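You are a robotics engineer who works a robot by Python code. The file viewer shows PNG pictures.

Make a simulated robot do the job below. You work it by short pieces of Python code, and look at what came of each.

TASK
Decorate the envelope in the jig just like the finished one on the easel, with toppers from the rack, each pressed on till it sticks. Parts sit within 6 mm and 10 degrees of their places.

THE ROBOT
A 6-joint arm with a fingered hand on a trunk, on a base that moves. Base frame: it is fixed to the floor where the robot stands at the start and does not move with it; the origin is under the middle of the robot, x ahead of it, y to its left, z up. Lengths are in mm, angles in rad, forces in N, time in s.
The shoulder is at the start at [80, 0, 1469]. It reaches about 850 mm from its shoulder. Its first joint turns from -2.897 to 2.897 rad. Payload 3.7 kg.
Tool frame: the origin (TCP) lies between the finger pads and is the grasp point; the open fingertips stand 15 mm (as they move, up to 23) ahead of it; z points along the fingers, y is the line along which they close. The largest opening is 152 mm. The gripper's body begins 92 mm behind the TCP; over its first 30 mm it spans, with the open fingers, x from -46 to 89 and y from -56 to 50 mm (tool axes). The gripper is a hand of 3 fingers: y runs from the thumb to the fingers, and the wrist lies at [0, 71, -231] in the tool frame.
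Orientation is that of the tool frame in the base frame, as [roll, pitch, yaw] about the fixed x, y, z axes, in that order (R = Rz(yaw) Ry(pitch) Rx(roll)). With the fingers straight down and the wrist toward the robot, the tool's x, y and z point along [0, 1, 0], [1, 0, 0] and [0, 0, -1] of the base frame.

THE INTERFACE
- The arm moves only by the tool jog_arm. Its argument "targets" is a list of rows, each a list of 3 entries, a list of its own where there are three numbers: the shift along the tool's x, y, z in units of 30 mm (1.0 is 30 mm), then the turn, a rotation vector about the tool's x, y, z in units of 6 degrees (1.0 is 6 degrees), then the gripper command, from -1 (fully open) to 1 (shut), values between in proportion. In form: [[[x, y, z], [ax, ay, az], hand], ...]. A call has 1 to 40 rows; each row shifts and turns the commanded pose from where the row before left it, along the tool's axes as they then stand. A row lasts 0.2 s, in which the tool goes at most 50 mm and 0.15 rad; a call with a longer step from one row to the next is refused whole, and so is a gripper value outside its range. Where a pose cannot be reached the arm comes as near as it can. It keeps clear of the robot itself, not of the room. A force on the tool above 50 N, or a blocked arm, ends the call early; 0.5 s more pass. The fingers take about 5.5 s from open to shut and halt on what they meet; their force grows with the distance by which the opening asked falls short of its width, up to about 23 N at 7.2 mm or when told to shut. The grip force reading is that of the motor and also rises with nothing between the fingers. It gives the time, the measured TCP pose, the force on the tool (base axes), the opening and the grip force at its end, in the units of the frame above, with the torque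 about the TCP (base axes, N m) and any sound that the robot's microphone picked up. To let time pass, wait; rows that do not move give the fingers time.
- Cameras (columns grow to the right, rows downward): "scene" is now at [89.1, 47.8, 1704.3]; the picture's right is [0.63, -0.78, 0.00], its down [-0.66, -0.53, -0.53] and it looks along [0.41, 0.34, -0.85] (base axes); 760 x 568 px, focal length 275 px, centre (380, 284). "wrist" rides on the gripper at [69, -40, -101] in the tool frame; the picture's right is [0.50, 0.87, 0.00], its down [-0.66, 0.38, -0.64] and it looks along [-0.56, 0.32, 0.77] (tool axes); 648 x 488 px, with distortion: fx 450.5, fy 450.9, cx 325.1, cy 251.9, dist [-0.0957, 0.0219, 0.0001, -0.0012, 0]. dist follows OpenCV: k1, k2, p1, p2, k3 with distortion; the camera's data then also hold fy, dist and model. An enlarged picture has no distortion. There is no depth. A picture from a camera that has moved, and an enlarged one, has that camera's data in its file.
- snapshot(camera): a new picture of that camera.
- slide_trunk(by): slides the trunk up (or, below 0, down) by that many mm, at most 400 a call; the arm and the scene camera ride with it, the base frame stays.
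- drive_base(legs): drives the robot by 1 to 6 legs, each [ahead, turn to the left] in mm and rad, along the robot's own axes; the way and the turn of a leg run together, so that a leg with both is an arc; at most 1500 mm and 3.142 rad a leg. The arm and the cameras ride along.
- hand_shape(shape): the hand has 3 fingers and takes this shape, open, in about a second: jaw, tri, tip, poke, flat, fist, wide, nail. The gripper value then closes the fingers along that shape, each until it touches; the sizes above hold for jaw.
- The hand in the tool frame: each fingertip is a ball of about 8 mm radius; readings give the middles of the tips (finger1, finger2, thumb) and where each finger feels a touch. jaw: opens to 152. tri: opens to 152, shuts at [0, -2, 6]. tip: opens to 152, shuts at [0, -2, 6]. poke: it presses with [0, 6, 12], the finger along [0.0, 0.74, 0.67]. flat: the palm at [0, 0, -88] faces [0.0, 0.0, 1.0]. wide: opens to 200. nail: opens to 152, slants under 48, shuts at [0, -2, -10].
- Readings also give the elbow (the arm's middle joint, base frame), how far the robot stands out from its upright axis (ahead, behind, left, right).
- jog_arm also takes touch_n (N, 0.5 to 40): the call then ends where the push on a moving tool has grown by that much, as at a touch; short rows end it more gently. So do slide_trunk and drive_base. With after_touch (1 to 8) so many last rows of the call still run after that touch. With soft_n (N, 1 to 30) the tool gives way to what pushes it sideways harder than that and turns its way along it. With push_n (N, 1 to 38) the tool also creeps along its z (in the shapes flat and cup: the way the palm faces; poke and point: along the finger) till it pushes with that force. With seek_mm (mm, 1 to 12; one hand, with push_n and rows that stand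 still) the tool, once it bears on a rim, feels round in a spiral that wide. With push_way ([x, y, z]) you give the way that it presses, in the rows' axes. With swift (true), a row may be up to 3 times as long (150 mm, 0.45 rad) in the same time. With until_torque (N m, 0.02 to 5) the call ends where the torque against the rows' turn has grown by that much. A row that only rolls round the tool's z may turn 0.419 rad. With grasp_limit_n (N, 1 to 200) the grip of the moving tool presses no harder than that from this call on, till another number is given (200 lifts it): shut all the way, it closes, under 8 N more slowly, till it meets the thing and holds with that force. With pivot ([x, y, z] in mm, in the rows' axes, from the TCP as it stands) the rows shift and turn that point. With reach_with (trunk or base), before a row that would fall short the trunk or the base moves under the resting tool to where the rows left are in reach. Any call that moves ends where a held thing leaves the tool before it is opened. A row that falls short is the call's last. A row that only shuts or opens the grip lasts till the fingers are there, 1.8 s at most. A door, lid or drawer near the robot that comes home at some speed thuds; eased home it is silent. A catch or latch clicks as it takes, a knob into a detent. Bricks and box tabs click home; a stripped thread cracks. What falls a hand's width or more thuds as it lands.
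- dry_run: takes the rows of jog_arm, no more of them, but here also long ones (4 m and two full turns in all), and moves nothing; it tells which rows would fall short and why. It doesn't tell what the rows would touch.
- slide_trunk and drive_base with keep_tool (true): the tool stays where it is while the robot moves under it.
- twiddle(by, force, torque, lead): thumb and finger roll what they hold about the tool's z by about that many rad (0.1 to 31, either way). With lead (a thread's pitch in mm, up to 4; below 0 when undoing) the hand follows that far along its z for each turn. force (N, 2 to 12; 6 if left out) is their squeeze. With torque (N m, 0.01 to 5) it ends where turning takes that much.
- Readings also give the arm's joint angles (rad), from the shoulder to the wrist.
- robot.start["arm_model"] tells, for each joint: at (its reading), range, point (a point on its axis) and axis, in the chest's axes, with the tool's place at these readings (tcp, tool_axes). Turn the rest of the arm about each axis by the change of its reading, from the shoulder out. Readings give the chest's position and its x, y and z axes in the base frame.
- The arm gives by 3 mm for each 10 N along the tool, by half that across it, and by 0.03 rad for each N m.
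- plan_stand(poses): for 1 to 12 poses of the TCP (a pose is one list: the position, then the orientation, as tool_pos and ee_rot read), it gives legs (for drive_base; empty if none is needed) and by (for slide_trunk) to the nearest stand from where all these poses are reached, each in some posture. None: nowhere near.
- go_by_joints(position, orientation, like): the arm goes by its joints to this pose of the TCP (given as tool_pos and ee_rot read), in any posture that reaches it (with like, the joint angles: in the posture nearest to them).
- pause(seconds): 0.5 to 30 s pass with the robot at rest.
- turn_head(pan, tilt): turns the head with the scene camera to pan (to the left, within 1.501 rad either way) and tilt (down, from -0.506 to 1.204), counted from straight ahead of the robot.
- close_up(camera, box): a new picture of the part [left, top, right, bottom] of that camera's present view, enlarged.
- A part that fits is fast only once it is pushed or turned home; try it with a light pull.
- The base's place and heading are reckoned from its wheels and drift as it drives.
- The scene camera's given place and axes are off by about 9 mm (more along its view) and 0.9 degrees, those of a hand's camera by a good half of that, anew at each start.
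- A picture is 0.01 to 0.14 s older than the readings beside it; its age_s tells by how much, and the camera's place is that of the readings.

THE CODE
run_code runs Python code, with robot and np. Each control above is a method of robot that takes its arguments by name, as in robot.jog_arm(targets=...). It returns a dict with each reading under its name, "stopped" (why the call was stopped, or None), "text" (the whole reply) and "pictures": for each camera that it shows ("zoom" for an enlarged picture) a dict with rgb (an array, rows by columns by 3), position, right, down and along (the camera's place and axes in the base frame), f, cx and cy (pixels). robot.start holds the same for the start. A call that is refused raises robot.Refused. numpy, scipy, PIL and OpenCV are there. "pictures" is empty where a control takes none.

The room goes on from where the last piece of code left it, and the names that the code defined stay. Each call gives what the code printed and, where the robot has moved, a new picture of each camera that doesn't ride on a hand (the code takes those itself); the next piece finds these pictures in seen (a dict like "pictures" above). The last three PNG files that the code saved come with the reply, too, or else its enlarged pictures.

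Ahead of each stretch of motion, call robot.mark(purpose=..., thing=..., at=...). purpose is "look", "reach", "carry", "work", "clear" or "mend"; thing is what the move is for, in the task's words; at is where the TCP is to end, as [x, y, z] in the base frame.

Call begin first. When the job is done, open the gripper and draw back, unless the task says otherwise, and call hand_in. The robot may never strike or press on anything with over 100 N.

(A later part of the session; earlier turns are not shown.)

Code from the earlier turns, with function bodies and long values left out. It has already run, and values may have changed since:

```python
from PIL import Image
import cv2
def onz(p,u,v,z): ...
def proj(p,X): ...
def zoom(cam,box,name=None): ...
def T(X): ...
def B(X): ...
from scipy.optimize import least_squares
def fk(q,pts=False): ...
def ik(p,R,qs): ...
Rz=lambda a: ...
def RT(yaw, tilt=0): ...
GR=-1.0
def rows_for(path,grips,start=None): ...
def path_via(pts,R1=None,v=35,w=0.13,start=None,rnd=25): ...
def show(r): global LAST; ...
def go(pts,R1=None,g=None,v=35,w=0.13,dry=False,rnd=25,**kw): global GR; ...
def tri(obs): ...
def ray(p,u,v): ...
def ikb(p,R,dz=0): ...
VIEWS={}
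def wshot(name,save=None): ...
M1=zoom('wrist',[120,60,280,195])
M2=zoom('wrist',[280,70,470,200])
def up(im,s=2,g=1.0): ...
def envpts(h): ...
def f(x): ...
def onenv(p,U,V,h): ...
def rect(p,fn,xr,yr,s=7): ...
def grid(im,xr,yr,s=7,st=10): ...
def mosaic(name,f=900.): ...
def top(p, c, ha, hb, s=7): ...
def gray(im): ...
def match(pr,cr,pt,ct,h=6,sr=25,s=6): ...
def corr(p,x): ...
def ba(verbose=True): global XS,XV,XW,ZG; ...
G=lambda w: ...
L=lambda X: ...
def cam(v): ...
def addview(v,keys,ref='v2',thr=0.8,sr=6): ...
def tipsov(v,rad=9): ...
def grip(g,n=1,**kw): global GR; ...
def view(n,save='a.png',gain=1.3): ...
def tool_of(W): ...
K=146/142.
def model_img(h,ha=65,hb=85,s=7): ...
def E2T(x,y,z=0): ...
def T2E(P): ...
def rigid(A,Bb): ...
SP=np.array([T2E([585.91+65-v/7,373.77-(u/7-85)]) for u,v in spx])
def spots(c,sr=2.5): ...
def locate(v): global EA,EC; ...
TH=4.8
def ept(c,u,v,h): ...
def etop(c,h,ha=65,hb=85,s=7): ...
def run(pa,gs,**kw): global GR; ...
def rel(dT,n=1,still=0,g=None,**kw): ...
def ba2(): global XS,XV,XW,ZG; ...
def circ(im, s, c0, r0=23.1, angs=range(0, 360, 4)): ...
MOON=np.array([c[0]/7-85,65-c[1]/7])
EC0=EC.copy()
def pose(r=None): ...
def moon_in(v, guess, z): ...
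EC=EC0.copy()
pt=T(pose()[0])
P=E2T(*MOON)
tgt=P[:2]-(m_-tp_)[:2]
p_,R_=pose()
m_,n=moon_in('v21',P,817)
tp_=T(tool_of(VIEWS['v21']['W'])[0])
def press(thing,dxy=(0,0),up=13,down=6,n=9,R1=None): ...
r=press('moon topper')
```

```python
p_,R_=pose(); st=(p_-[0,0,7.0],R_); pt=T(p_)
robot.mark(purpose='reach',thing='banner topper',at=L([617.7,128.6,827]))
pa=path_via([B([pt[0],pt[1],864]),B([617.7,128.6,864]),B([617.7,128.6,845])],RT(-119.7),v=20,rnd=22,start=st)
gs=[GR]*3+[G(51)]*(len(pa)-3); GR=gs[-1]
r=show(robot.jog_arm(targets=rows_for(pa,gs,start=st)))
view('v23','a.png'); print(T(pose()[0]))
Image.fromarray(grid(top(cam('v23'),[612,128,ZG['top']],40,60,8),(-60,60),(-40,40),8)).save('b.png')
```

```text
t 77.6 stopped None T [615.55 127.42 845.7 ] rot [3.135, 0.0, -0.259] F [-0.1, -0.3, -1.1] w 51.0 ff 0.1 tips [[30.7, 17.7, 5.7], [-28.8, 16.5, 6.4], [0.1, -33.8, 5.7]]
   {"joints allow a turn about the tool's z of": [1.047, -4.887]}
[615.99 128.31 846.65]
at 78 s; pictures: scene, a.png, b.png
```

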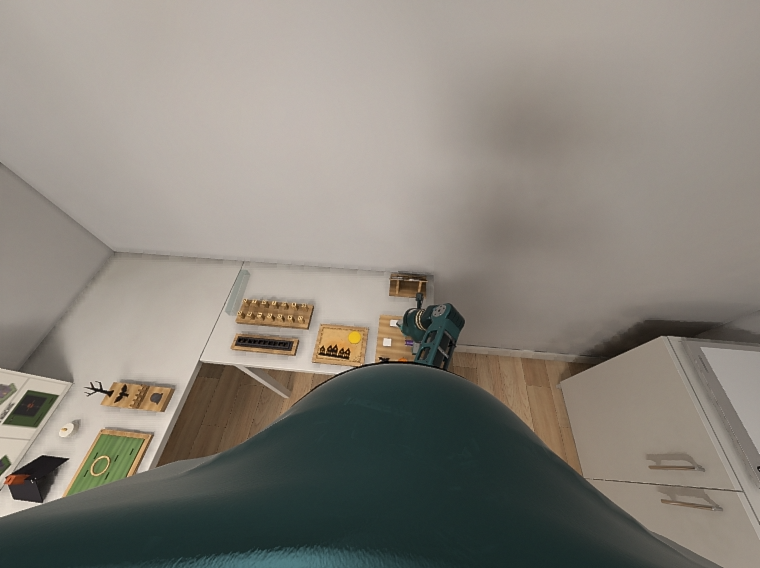

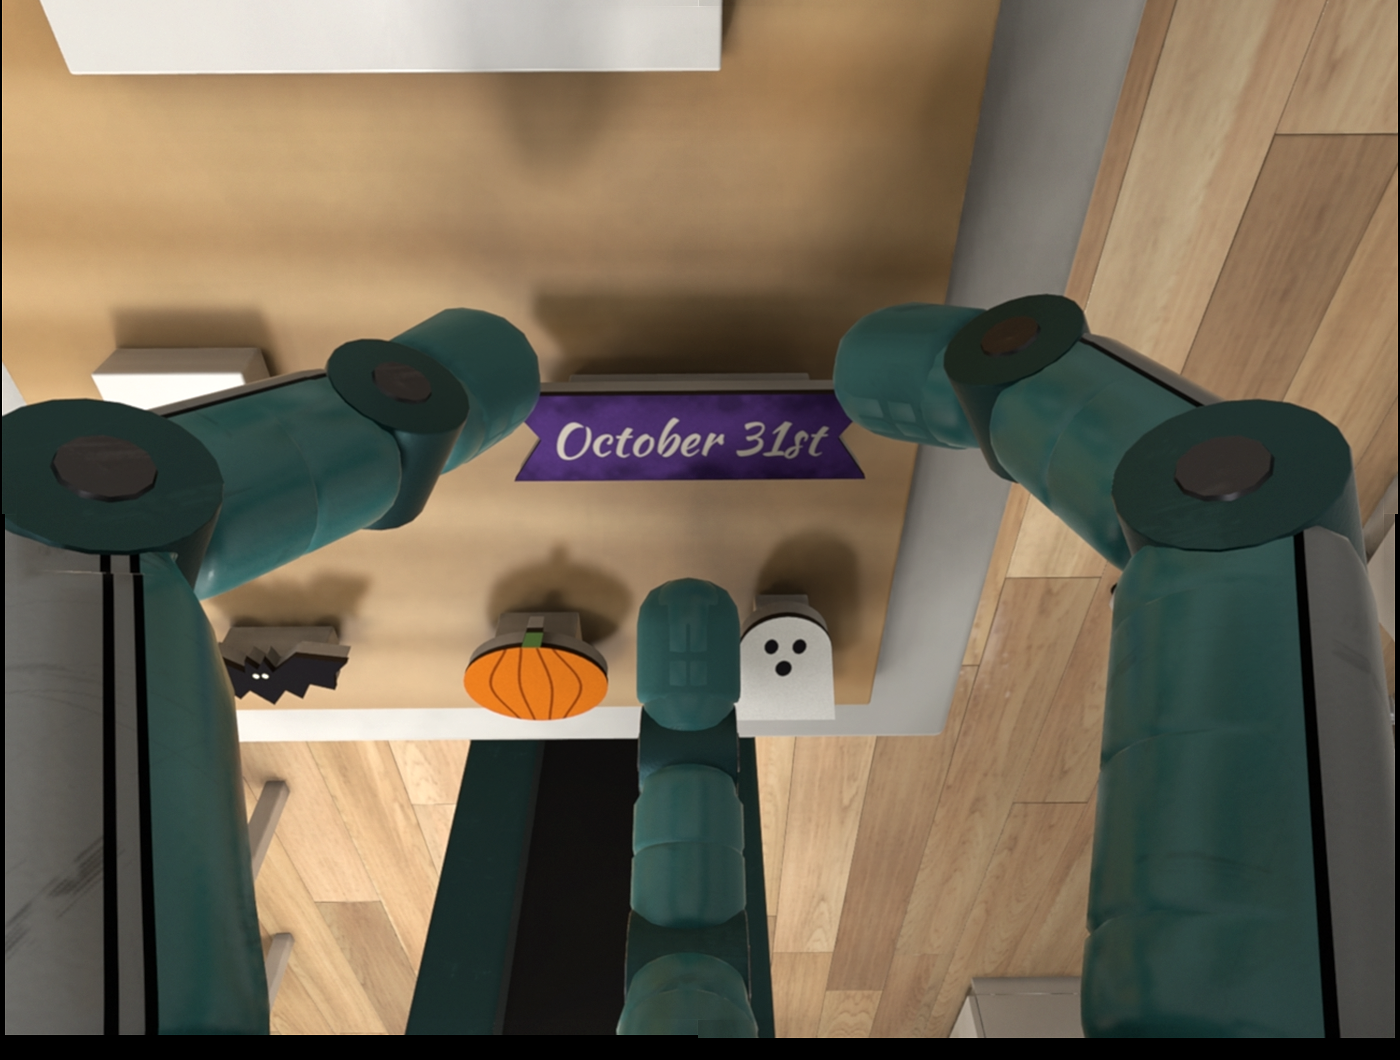

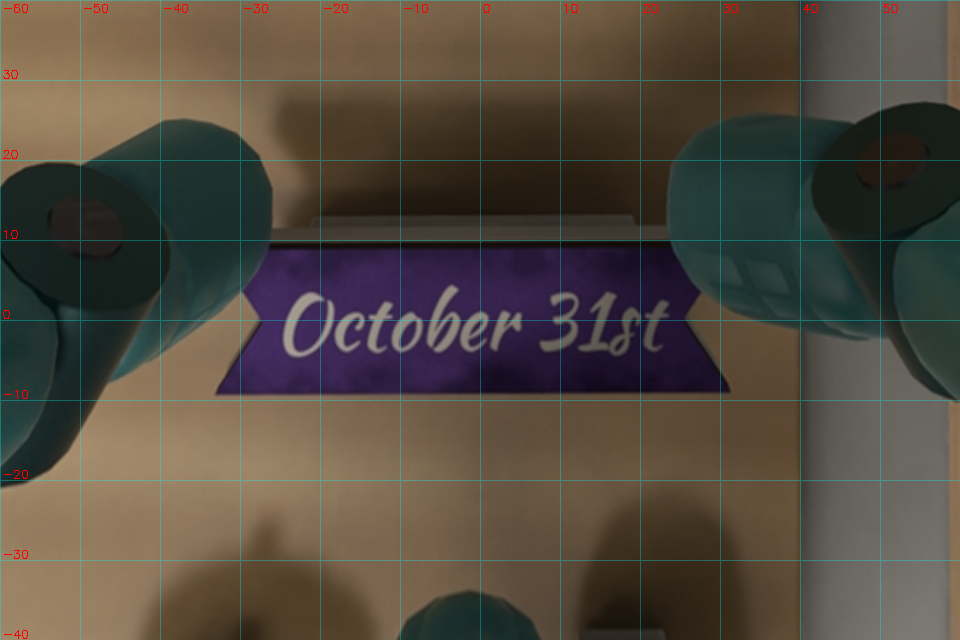

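```python
def pair(v,a,b,Lk):
    c=cam(v); z=c['position'][2]-120; P=[onz(c,*a,z),onz(c,*b,z)]; z=c['position'][2]-120*Lk/np.linalg.norm(P[0]-P[1])
    return np.array([T(onz(c,*a,z)),T(onz(c,*b,z))])
BM=np.array([onenv(M2,975,371,TH/K)[:2],onenv(M2,61,467,TH/K)[:2],onenv(M2,91,645,TH/K)[:2],onenv(M2,1051,536,TH/K)[:2]])*K; print(BM,np.linalg.norm(BM[0]-BM[1]),BM.mean(0))
bl=pair('v23',(514.5,481.5),(866,478.5),63.8); tp_=T(tool_of(VIEWS['v23']['W'])[0]); d=bl.mean(0)+[14.8,0,4.2]-tp_; print(bl,d)
p_,R_=pose()
r=go([p_+B(d)],RT(-119.8),v=8)
r=grip(1.0,2,grasp_limit_n=5)
view('v24','a.png'); print(T(pose()[0]))
```

```text
[[-60.7   18.18]
 [  2.89  26.87]
 [  0.28  44.91]
 [-63.18  35.88]] 64.1824181061366 [-30.18  31.46]
[[603.87 160.79 824.53]
 [604.28  96.99 824.53]] [  2.45  -0.31 -18.86]
t 79.0 stopped None T [617.97 129.47 827.3 ] rot [-3.14, 0.001, -0.259] F [-0.8, -0.9, -0.4] w 51.0 ff 0.0 tips [[30.7, 17.7, 5.7], [-28.8, 16.5, 6.4], [0.1, -33.8, 5.7]]
   {"joints allow a turn about the tool's z of": [1.047, -2.443]}
t 81.7 stopped None T [617.94 129.37 827.2 ] rot [-3.14, 0.003, -0.259] F [0.3, 0.0, -0.1] w 14.5 ff 3.3 tips [[6.5, 3.9, 4.9], [-22.8, 13.2, 6.0], [-0.4, -9.9, 5.2]]
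   {'mean force': [0.37, -0.3, 0.18], 'touch': [[1.5, 7.1, 5.7], [-16.9, 9.9, 6.6], [-4.9, -6.2, 5.2]], "joints allow a turn about the tool's z of": [1.047, -2.443]}
[618.5  129.39 827.14]
at 82 s; pictures: scene, a.png
```

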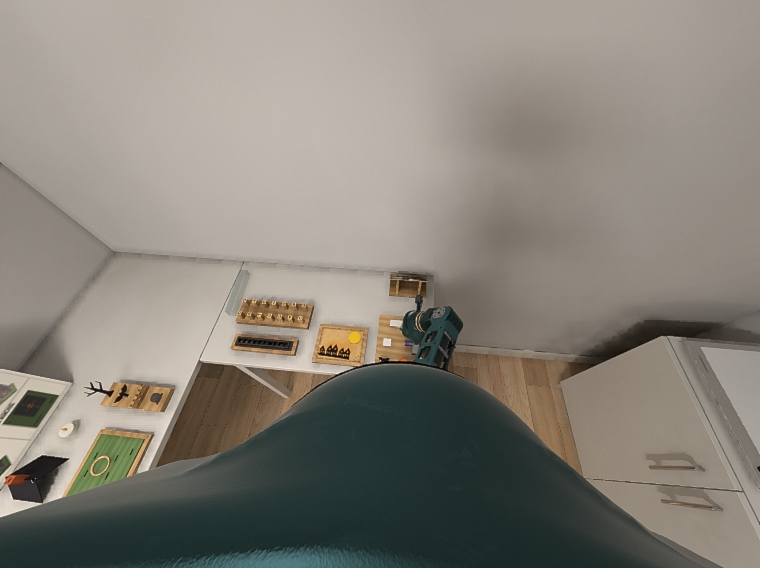

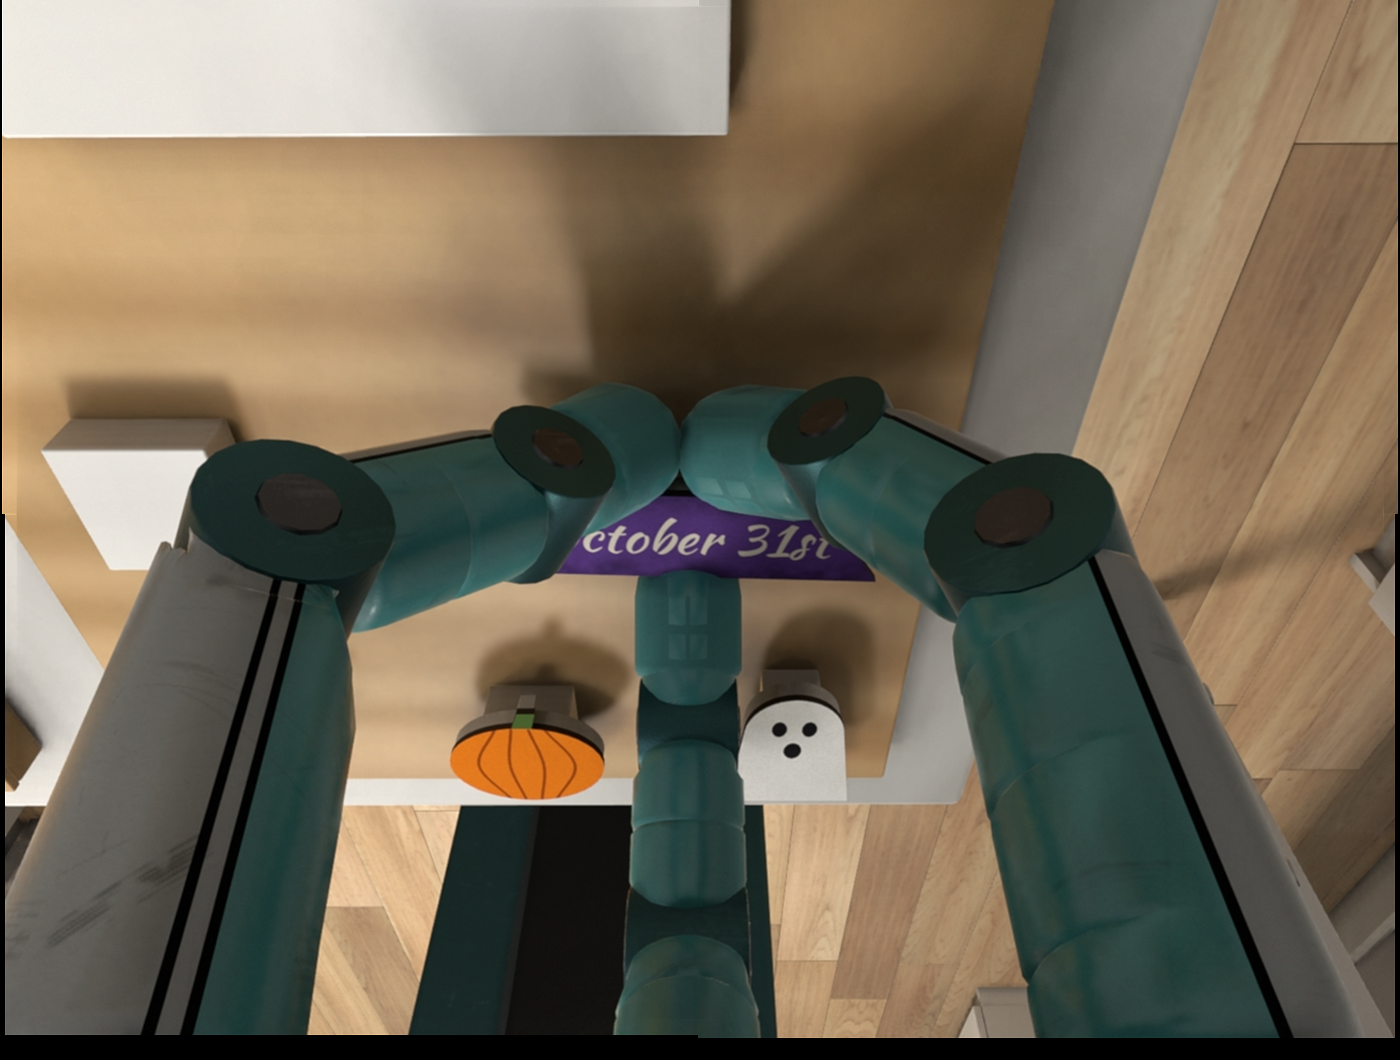

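```python
r=grip(G(20),2)
view('v25','a.png'); print(T(pose()[0]))
```

```text
t 83.0 stopped None T [617.46 129.5  827.6 ] rot [-3.14, 0.003, -0.259] F [-1.5, 0.1, 1.5] w 20.6 ff 0.1 tips [[18.0, 10.1, 6.7], [-17.6, 10.5, 7.8], [-0.1, -20.0, 7.1]]
   {'mean force': [-0.51, -0.33, 0.34], 'touch': [[11.8, 13.9, 6.8], [-13.0, 7.0, 7.2], [-6.4, -17.0, 6.7]], "joints allow a turn about the tool's z of": [1.047, -2.443]}
[617.99 129.47 827.55]
at 83 s; pictures: scene, a.png
```

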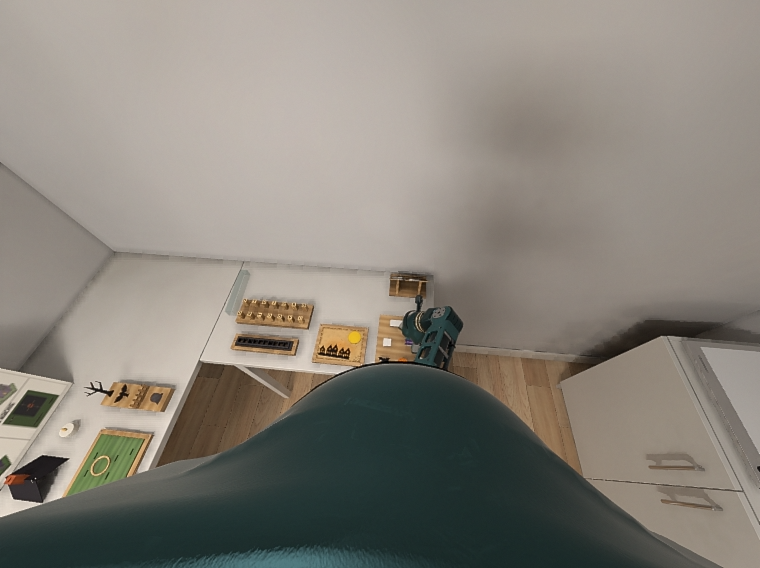

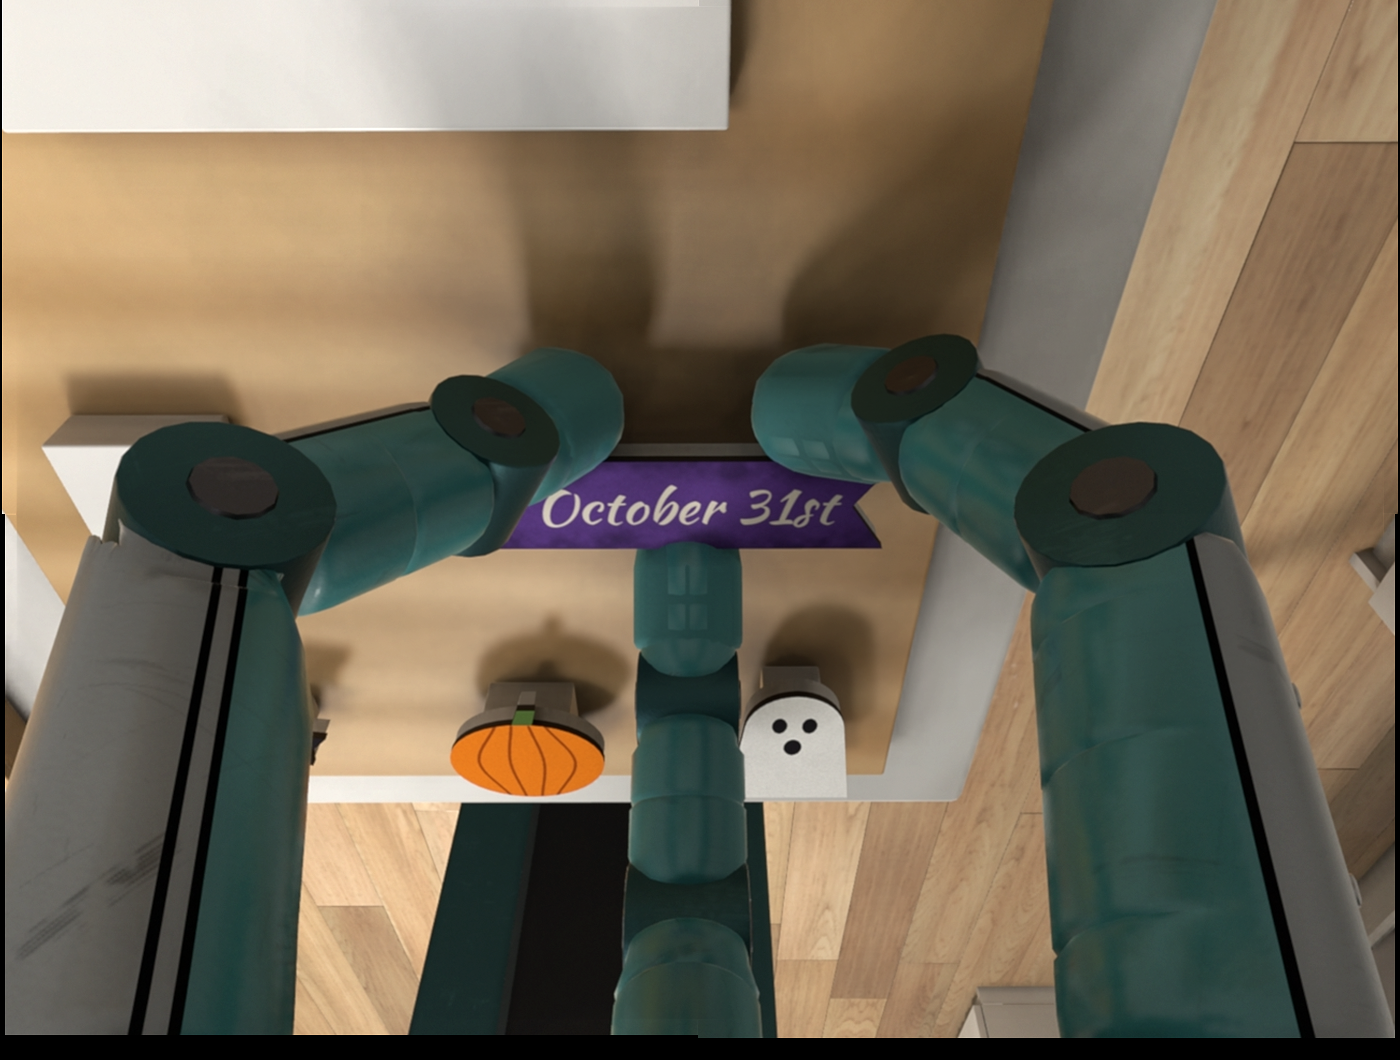

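```python
r=grip(G(16.8),3)
view('v26','a.png'); print(T(pose()[0]))
```

```text
t 84.3 stopped None T [618.16 129.42 827.6 ] rot [-3.14, 0.003, -0.259] F [0.9, 0.2, 1.0] w 19.8 ff 3.7 tips [[16.2, 8.4, 4.7], [-17.6, 10.3, 6.1], [-0.4, -17.8, 6.0]]
   {'mean force': [-0.38, 0.13, 0.83], 'touch': [[10.8, 12.4, 5.5], [-12.5, 7.6, 6.3], [-6.5, -15.7, 6.2]], "joints allow a turn about the tool's z of": [1.047, -2.443]}
[618.68 129.38 827.52]
at 84 s; pictures: scene, a.png
```

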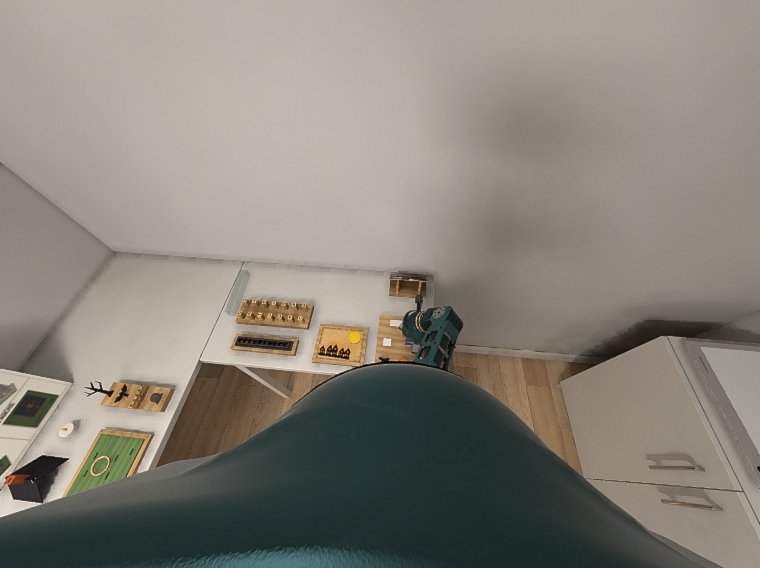

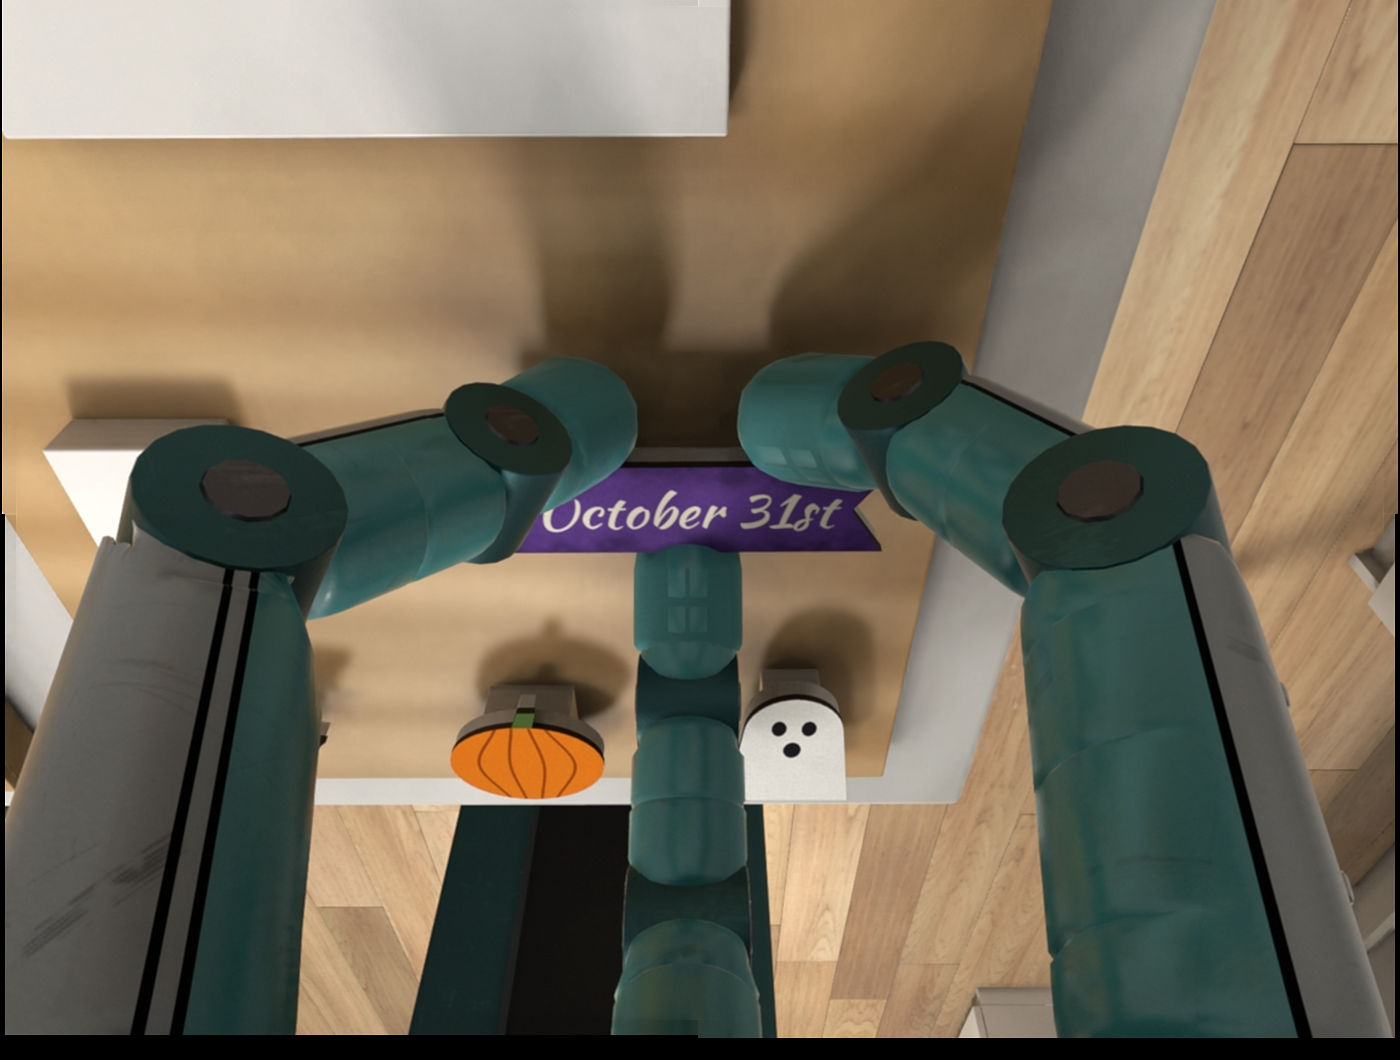

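```python
EC=EC0-[0.4,0,0]; EA=0.33
def ban_in(v,BRp,Ep,dz=4.7):
    c=cam(v); tp_,Rt_=tool_of(VIEWS[v]['W']); tp_=T(tp_); a=T(onz(c,*BRp,tp_[2]-dz)); e=T(onz(c,*Ep,tp_[2]-dz)); e=a+(e-a)/np.linalg.norm(e-a)*64
    ang,F=rigid([e,a],[E2T(*BM[0]),E2T(*BM[1])]); return ang,F(tp_)-tp_[:2]
ang,d=ban_in('v26',(882,550.5),(520,552.5)); p_,R_=pose(); pt=T(p_); tgt=pt[:2]+d; print(np.degrees(ang),tgt)
robot.mark(purpose='carry',thing='banner topper',at=L([*tgt,828]))
r=go([B([pt[0],pt[1],856]),B([*tgt,856]),B([*tgt,837])],Rz(ang)@R_,v=18,rnd=15)
view('v27','a.png')
if r['stopped'] is None: locate('v27')
```

```text
7.584541982770232 [624.26 404.91]
t 88.8 stopped None T [624.09 404.25 835.1 ] rot [-3.134, 0.001, -0.131] F [-0.6, 0.4, 0.0] w 20.1 ff 4.0 tips [[16.2, 8.4, 4.7], [-17.6, 10.3, 6.1], [-0.4, -17.8, 6.0]]
   {'touch': [[10.9, 12.7, 6.3], [-13.2, 8.3, 7.1], [-5.6, -15.0, 6.2]], "joints allow a turn about the tool's z of": [0.524, -1.047]}
too few 3
at 89 s; pictures: scene, a.png
```

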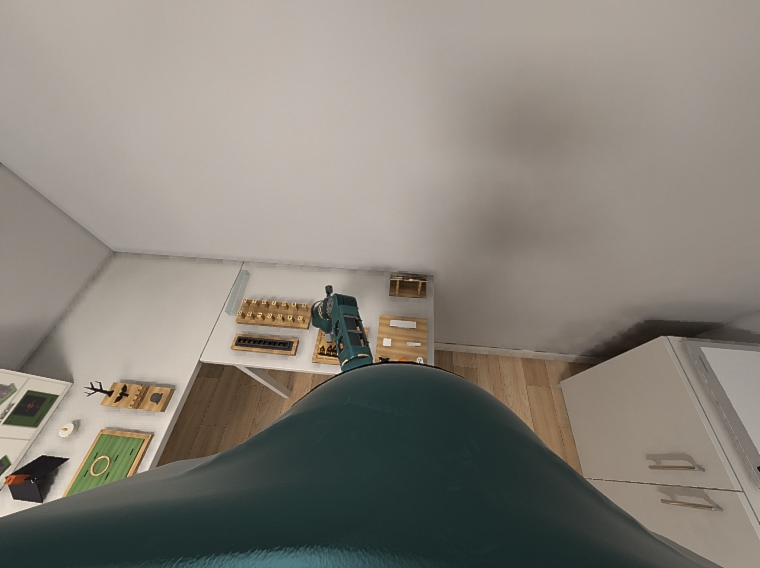

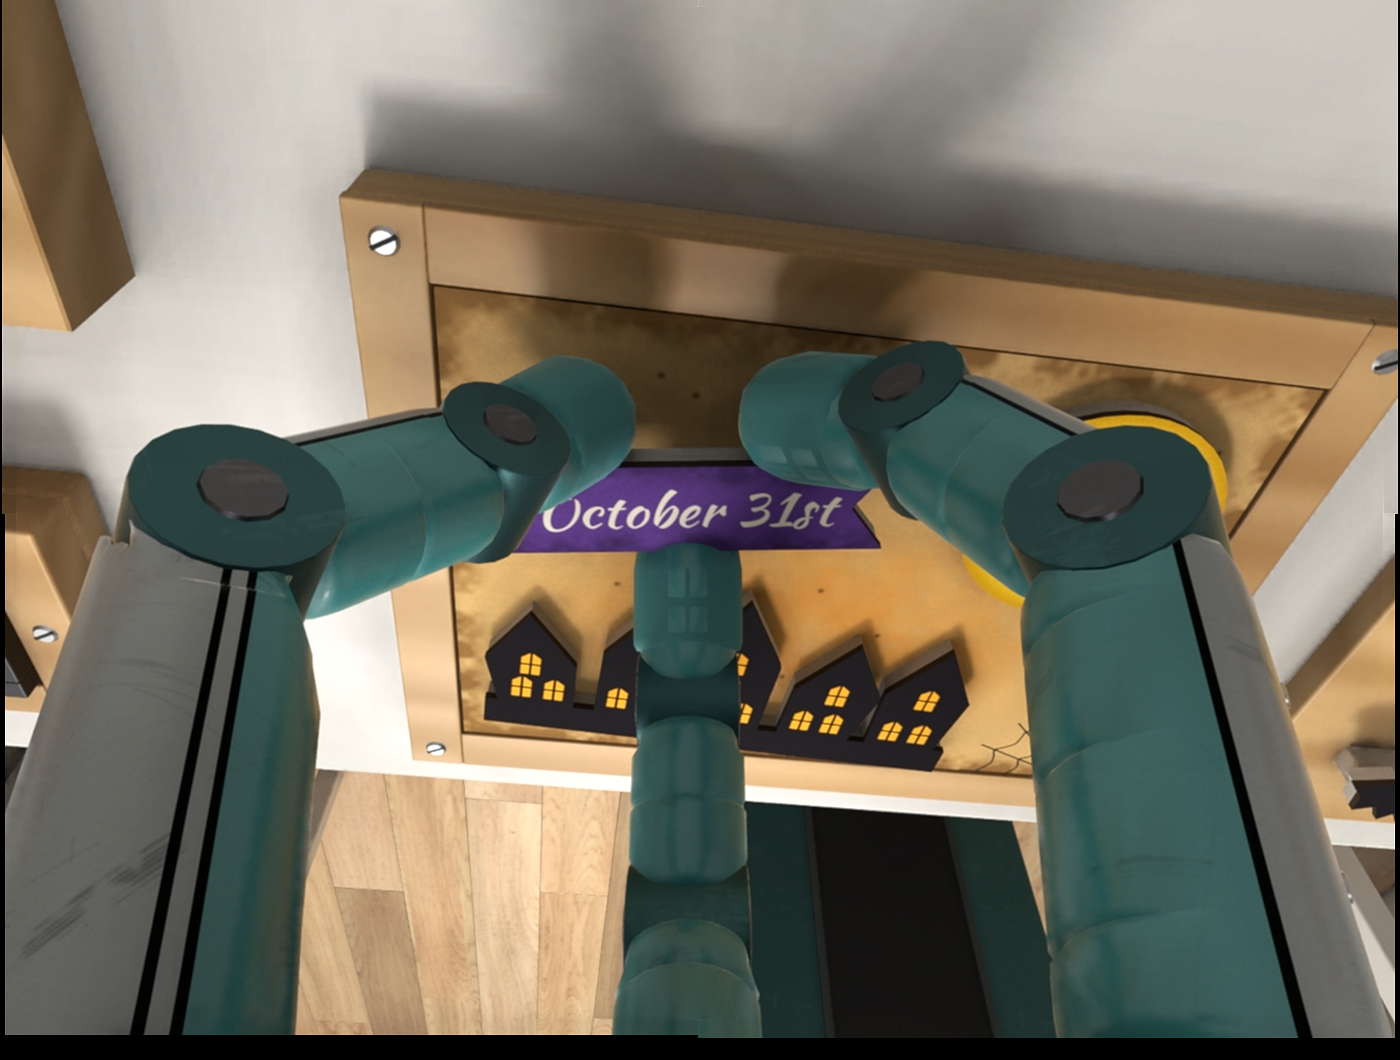

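```python
EC=np.array([589.5,373.5,812.5]); locate('v12'); SCR={'FL':np.r_[ept(cam('v12'),230,70,1.5),1.5],'NL':np.r_[ept(cam('v12'),427.5,708,1.5),1.5]}
EC=np.array([589.5,373.5,812.5]); locate('v20'); SCR['FR']=np.r_[ept(cam('v20'),983,280.5,1.5),1.5]; print(SCR)
def locate2(v,pix):
    global EC,EA
    EC=EC0.copy(); EA=0.33; c=cam(v); cand=np.array([[*s,0] for s in SP]+list(SCR.values())); pr=np.array([proj(c,B(E2T(*e))) for e in cand])
    o=[(cand[np.linalg.norm(pr-uv,axis=1).argmin()],np.array(uv)) for uv in pix]
    def f(x):
        global EC,EA
        EC=x[:3].copy(); EA=x[3]
        return np.concatenate([proj(c,B(E2T(*e)))-uv for e,uv in o])
    s=least_squares(f,np.r_[EC,EA],loss='soft_l1'); r=f(s.x); print('EC',EC,'EA',round(EA,2),'res',r.round(1))
locate2('v27',[(661.5,375.5),(696.5,395.5),(617.5,584),(821.5,591),(877.5,636),(384.5,241.5),(436,749)])
ang,d=ban_in('v27',(881.5,548),(520,553)); hh=T(tool_of(VIEWS['v27']['W'])[0])[2]-EC[2]; print(np.degrees(ang),d,hh)
```

```text
n 12 EC [589.47 373.98 813.21] EA 0.32 res 0.12 0.5
n 6 EC [588.96 374.07 812.09] EA 0.34 res 0.15 0.3
{'FL': array([-79.43,  62.72,   1.5 ]), 'NL': array([-79.81, -61.34,   1.5 ]), 'FR': array([79.17, 62.68,  1.5 ])}
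EC [588.94 373.01 812.75] EA 0.31 res [ 0.4  0.2 -0.1  0.6  0.6  0.1 -0.2  0.1 -0.1 -0.2 -0.5 -0.4  0.2 -0.3]
-0.5280105619642657 [ 0.34 -0.61] 22.340737098280556
at 89 s; pictures: none, as the robot has not moved
```

```python
p_,R_=pose()
r=go([p_+B([d[0]-0.4,d[1],15.6-hh])],Rz(ang)@R_,v=5)
r=grip(G(30),1)
view('v28','a.png')
```

```text
t 90.1 stopped None T [624.59 403.39 828.8 ] rot [-3.139, 0.001, -0.139] F [0.4, -0.8, 1.7] w 20.8 ff 3.9 tips [[16.2, 8.4, 4.7], [-17.6, 10.3, 6.1], [-0.4, -17.8, 6.0]]
   {'touch': [[10.7, 13.9, 5.9], [-13.4, 7.6, 10.5], [-6.1, -15.3, 6.2]], "joints allow a turn about the tool's z of": [0.524, -1.047]}
t 91.3 stopped None T [624.47 405.28 827.6 ] rot [-3.137, 0.002, -0.137] F [-0.8, 0.3, 1.1] w 30.7 ff 0.1 tips [[19.7, 11.3, 5.5], [-21.9, 12.7, 7.2], [0.1, -22.7, 5.4]]
   {'mean force': [0.21, 0.08, 1.15], 'touch': [None, [-19.3, 13.1, 16.2], None], "joints allow a turn about the tool's z of": [0.524, -1.047]}
at 91 s; pictures: scene, a.png
```

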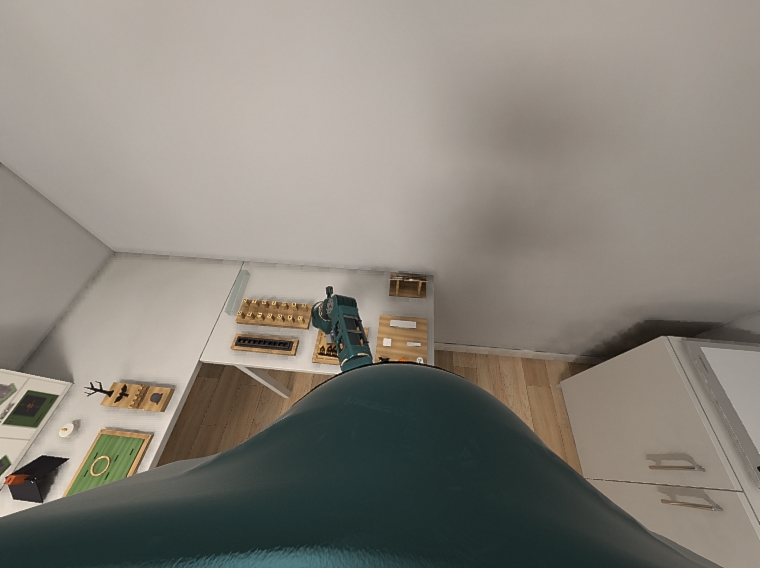

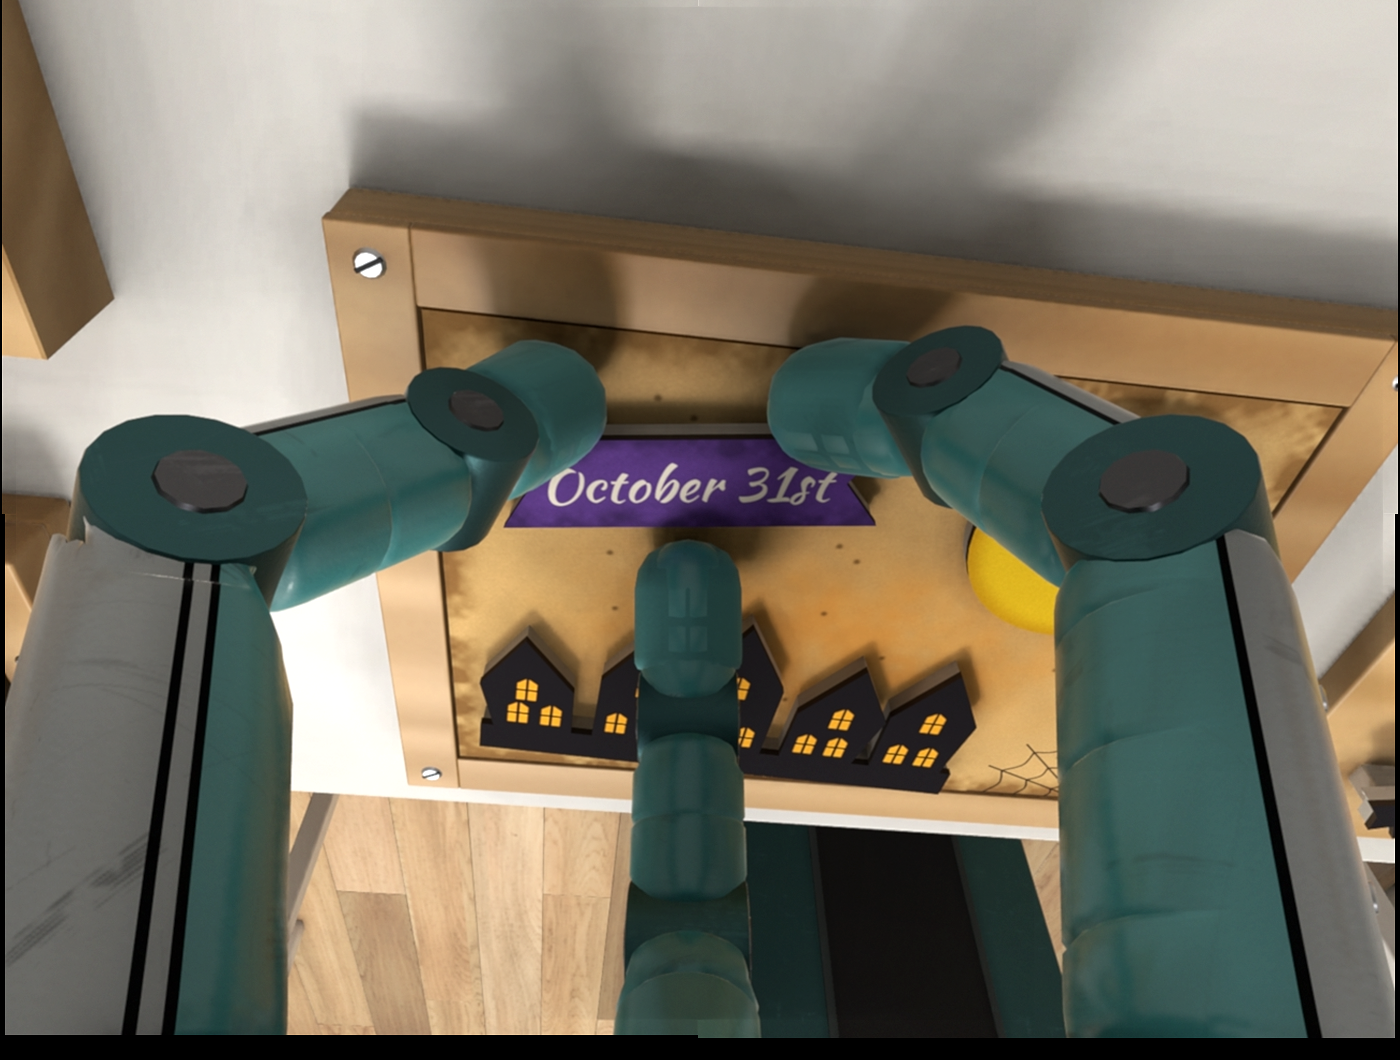

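```python
locate2('v28',[(658,398.5),(694,418.5),(610,552.5),(615,608.5),(824,614),(839.5,546.5),(857,562),(369,264.5),(431.5,774)])
c=cam('v28'); now=np.array([ept(c,504,527.5,TH),ept(c,876,525.5,TH)]); ang,F=rigid(BM[:2],now); err=F(BM.mean(0))-BM.mean(0); print(now,np.degrees(ang),err)
if np.linalg.norm(err)<3.5 and abs(np.degrees(ang))<5:
    cc=F(BM.mean(0))+[-0.2,1.2]; d=E2T(*cc)-T(tool_of(VIEWS['v28']['W'])[0]); print(d)
    r=press('banner topper',dxy=d[:2])
    view('v29','a.png')
```

```text
EC [588.61 375.31 813.84] EA 0.43 res [-0.  -0.1 -0.2  0.3  0.4  0.2  0.4 -0.1 -0.1  0.  -0.1  0.2 -0.3 -0.1
 -0.2 -0.4  0.1 -0.1]
[[-60.9   18.44]
 [  2.7   26.37]] -0.6784899227150365 [-0.09 -0.1 ]
[ -3.19  -0.37 -16.03]
t 94.2 stopped None T [620.69 405.06 835.4 ] rot [-3.137, 0.002, -0.137] F [0.1, -0.7, 0.1] w 0.0 ff 3.4 tips [[7.0, 3.8, 7.0], [-7.2, 3.7, 7.0], [-0.2, -7.2, 6.5]]
   {"joints allow a turn about the tool's z of": [0.524, -1.047]}
t 96.7 stopped None T [621.08 405.37 832.6 ] rot [-3.133, -0.002, -0.14] F [-2.8, -0.4, 15.8] w 0.0 ff 5.0 tips [[6.6, 3.5, 5.8], [-6.8, 3.9, 6.6], [0.2, -5.9, 6.3]]
   {'mean force': [-2.41, -1.3, 13.77], "joints allow a turn about the tool's z of": [0.524, -1.047]}
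at 97 s; pictures: scene, a.png
```

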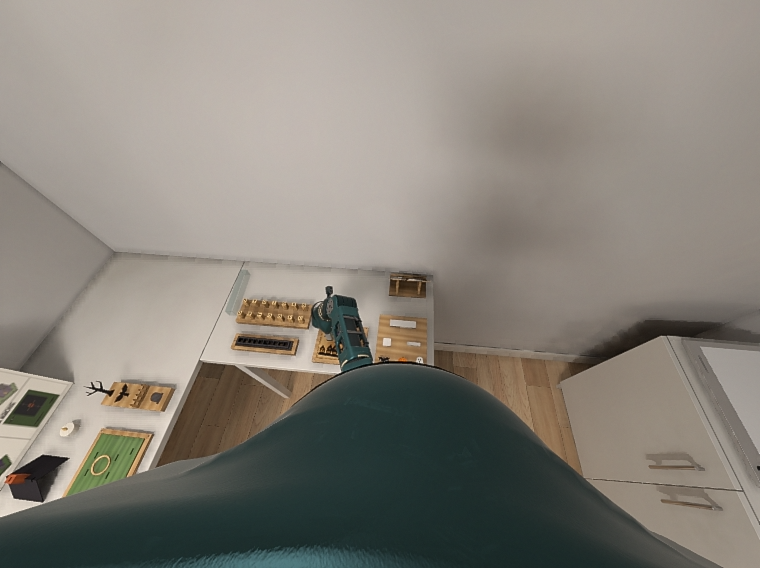

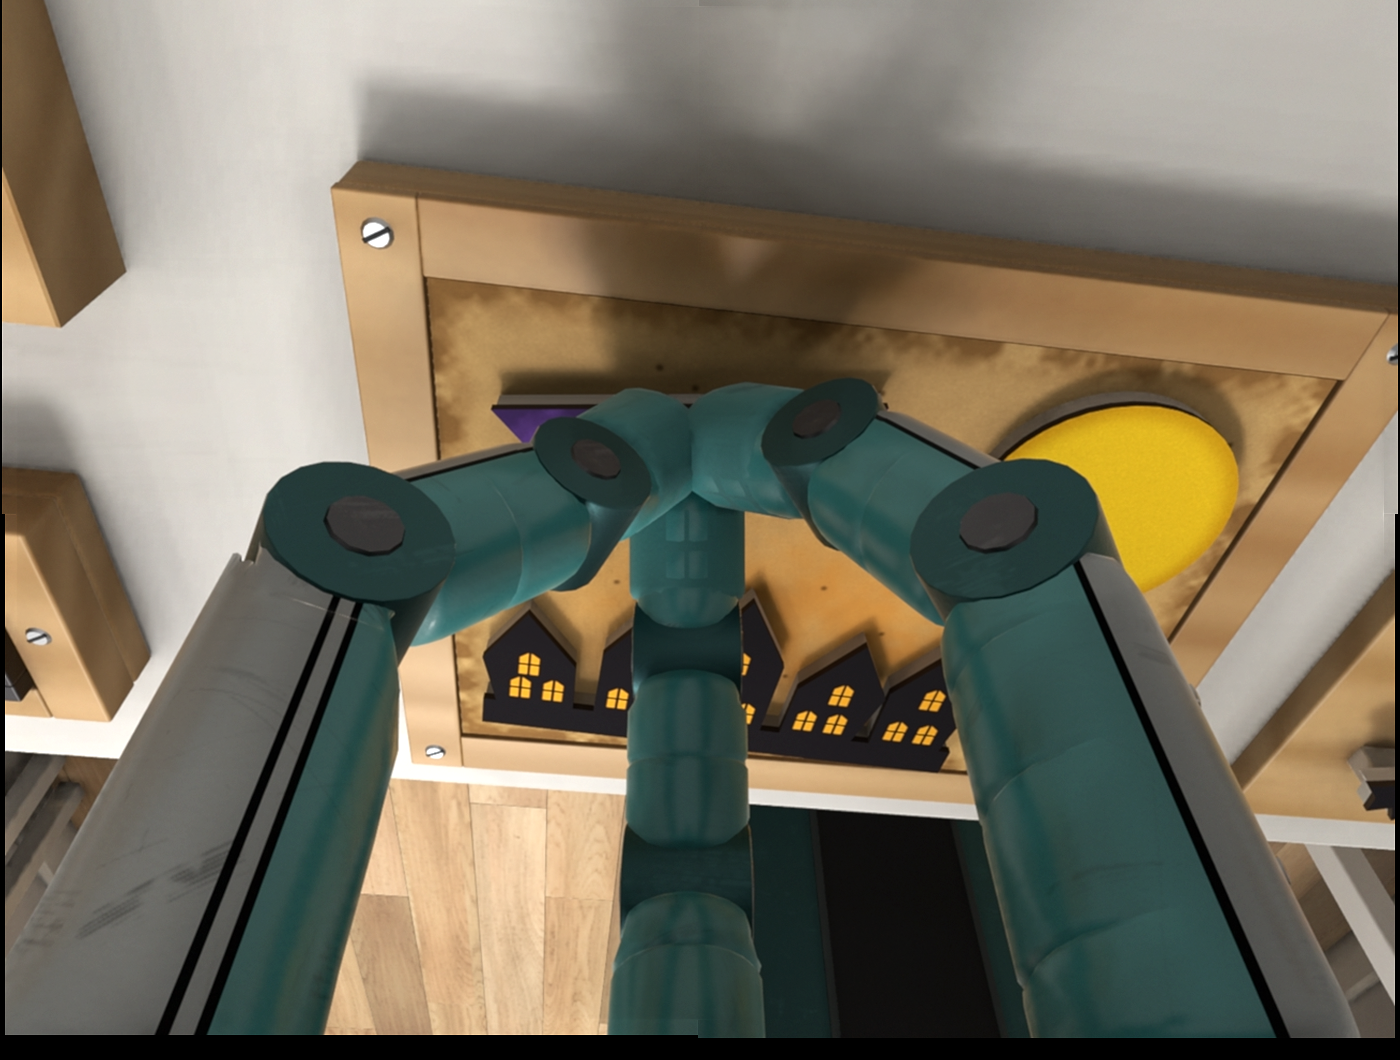

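```python
bp=[(333,468),(416,440),(465,398),(521,426),(597,388),(619,420),(707,385),(732,438),(794,418),(806,470),(892,464),(886,524),(911,562),(738,557),(682,493),(645,527),(635,497),(583,518),(591,481),(476,516)]
BAT=np.array([onenv(M1,*q,2*TH/K)[:2] for q in bp])*K; EY=onenv(M1,643.5,476.5,2*TH/K)[:2]*K
dv=BAT[0]-BAT[12]; ba_=np.arctan2(dv[1],dv[0]); print('angle',np.degrees(ba_),'span',np.linalg.norm(dv),'eyes',EY,'rel moon',EY-MOON)
print('foot check',onenv(M1,918,624,TH/K)*K,BAT[12],onenv(M1,497,575,TH/K)*K,BAT[19])
BL=(BAT-EY)@Rz(ba_)[:2,:2]; print(BL)
from scipy.spatial import ConvexHull
HU=BL[ConvexHull(BL).vertices]
def contact_r(poly,c,a,rad=6.3):
    for r in np.arange(45,0,-0.1):
        q=c+r*np.array([np.cos(a),np.sin(a)])
        if cv2.pointPolygonTest(poly.astype(np.float32),(float(q[0]),float(q[1])),True)>-rad: return r
    return 0
im=np.full((800,1200,3),255,np.uint8)
for j,(nm,angs) in enumerate((('two far',[30,150,270]),('two near',[90,210,330]))):
  for i,poly in enumerate((BL,HU)):
    best=min(np.arange(-10,10,0.25),key=lambda y:np.ptp([contact_r(poly,np.array([0,y]),np.radians(a)) for a in angs]))
    rs=[contact_r(poly,np.array([0,best]),np.radians(a)) for a in angs]; print(nm,i,best,np.array(rs))
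    px=lambda q:(np.array(q)*[8,-8]+[300+600*i,200+400*j]).round().astype(np.int32)
    cv2.polylines(im,[px(poly)],True,(0,0,0),2)
    for a,r_ in zip(np.radians(angs),rs): cv2.circle(im,tuple(map(int,px([r_*np.cos(a),best+r_*np.sin(a)]))),50,(255,0,0),2)
Image.fromarray(im).save('a.png')
Image.fromarray(np.vstack([grid(top(c,[549.5,223.4,z],20,35,12),(-35,35),(-20,20),12,5) for c,z in ((cam('v4'),ZG['top']),(cam('v4'),ZG['top']-TH))])).save('b.png')
for yaw,P in ((-60,[546,223,827]),(-60,[546,223,862]),(-75,[615,331,835]),(-75,[615,331,862])): print(ikb(B(P),RT(yaw)))
```

```text
angle -15.178108103841812 span 40.22061760638627 eyes [43.96 26.88] rel moon [0.75 1.21]
foot check [25.99 36.12  4.8 ] [25.62 35.95] [54.14 30.5   4.8 ] [54.12 30.6 ]
[[ 20.15   3.95]
 [ 16.2   -0.  ]
 [ 15.07  -4.88]
 [ 10.1   -2.99]
 [  6.94  -7.94]
 [  4.05  -5.1 ]
 [ -0.1   -9.96]
 [ -4.    -5.08]
 [ -7.15  -8.01]
 [-10.03  -3.1 ]
 [-15.25  -5.  ]
 [-17.14   0.81]
 [-20.07   3.95]
 [ -9.22   6.07]
 [ -3.13   0.98]
 [ -2.23   4.72]
 [ -0.34   2.07]
 [  2.03   4.82]
 [  3.13   1.23]
 [  8.83   6.25]]
two far 0 2.0 [18.4 18.3 18.2]
two far 1 2.0 [18.4 18.3 18.2]
two near 0 -3.75 [14.5 14.6 14.4]
two near 1 -3.75 [16.2 16.5 16.3]
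(array([ 0.06,  0.15,  0.  ,  1.26,  0.57, -1.81,  0.99]), np.float64(4.7439133022472904e-11))
(array([ 0.06,  0.12,  0.  ,  1.43,  0.6 , -1.93,  1.07]), np.float64(2.664146716682292e-13))
(array([-0.21,  0.34,  0.  ,  1.  ,  0.7 , -1.45,  1.37]), np.float64(2.9464362124071566e-13))
(array([-0.21,  0.31,  0.  ,  1.16,  0.7 , -1.54,  1.45]), np.float64(4.6191675225007055e-12))
at 97 s; pictures: a.png, b.png
```

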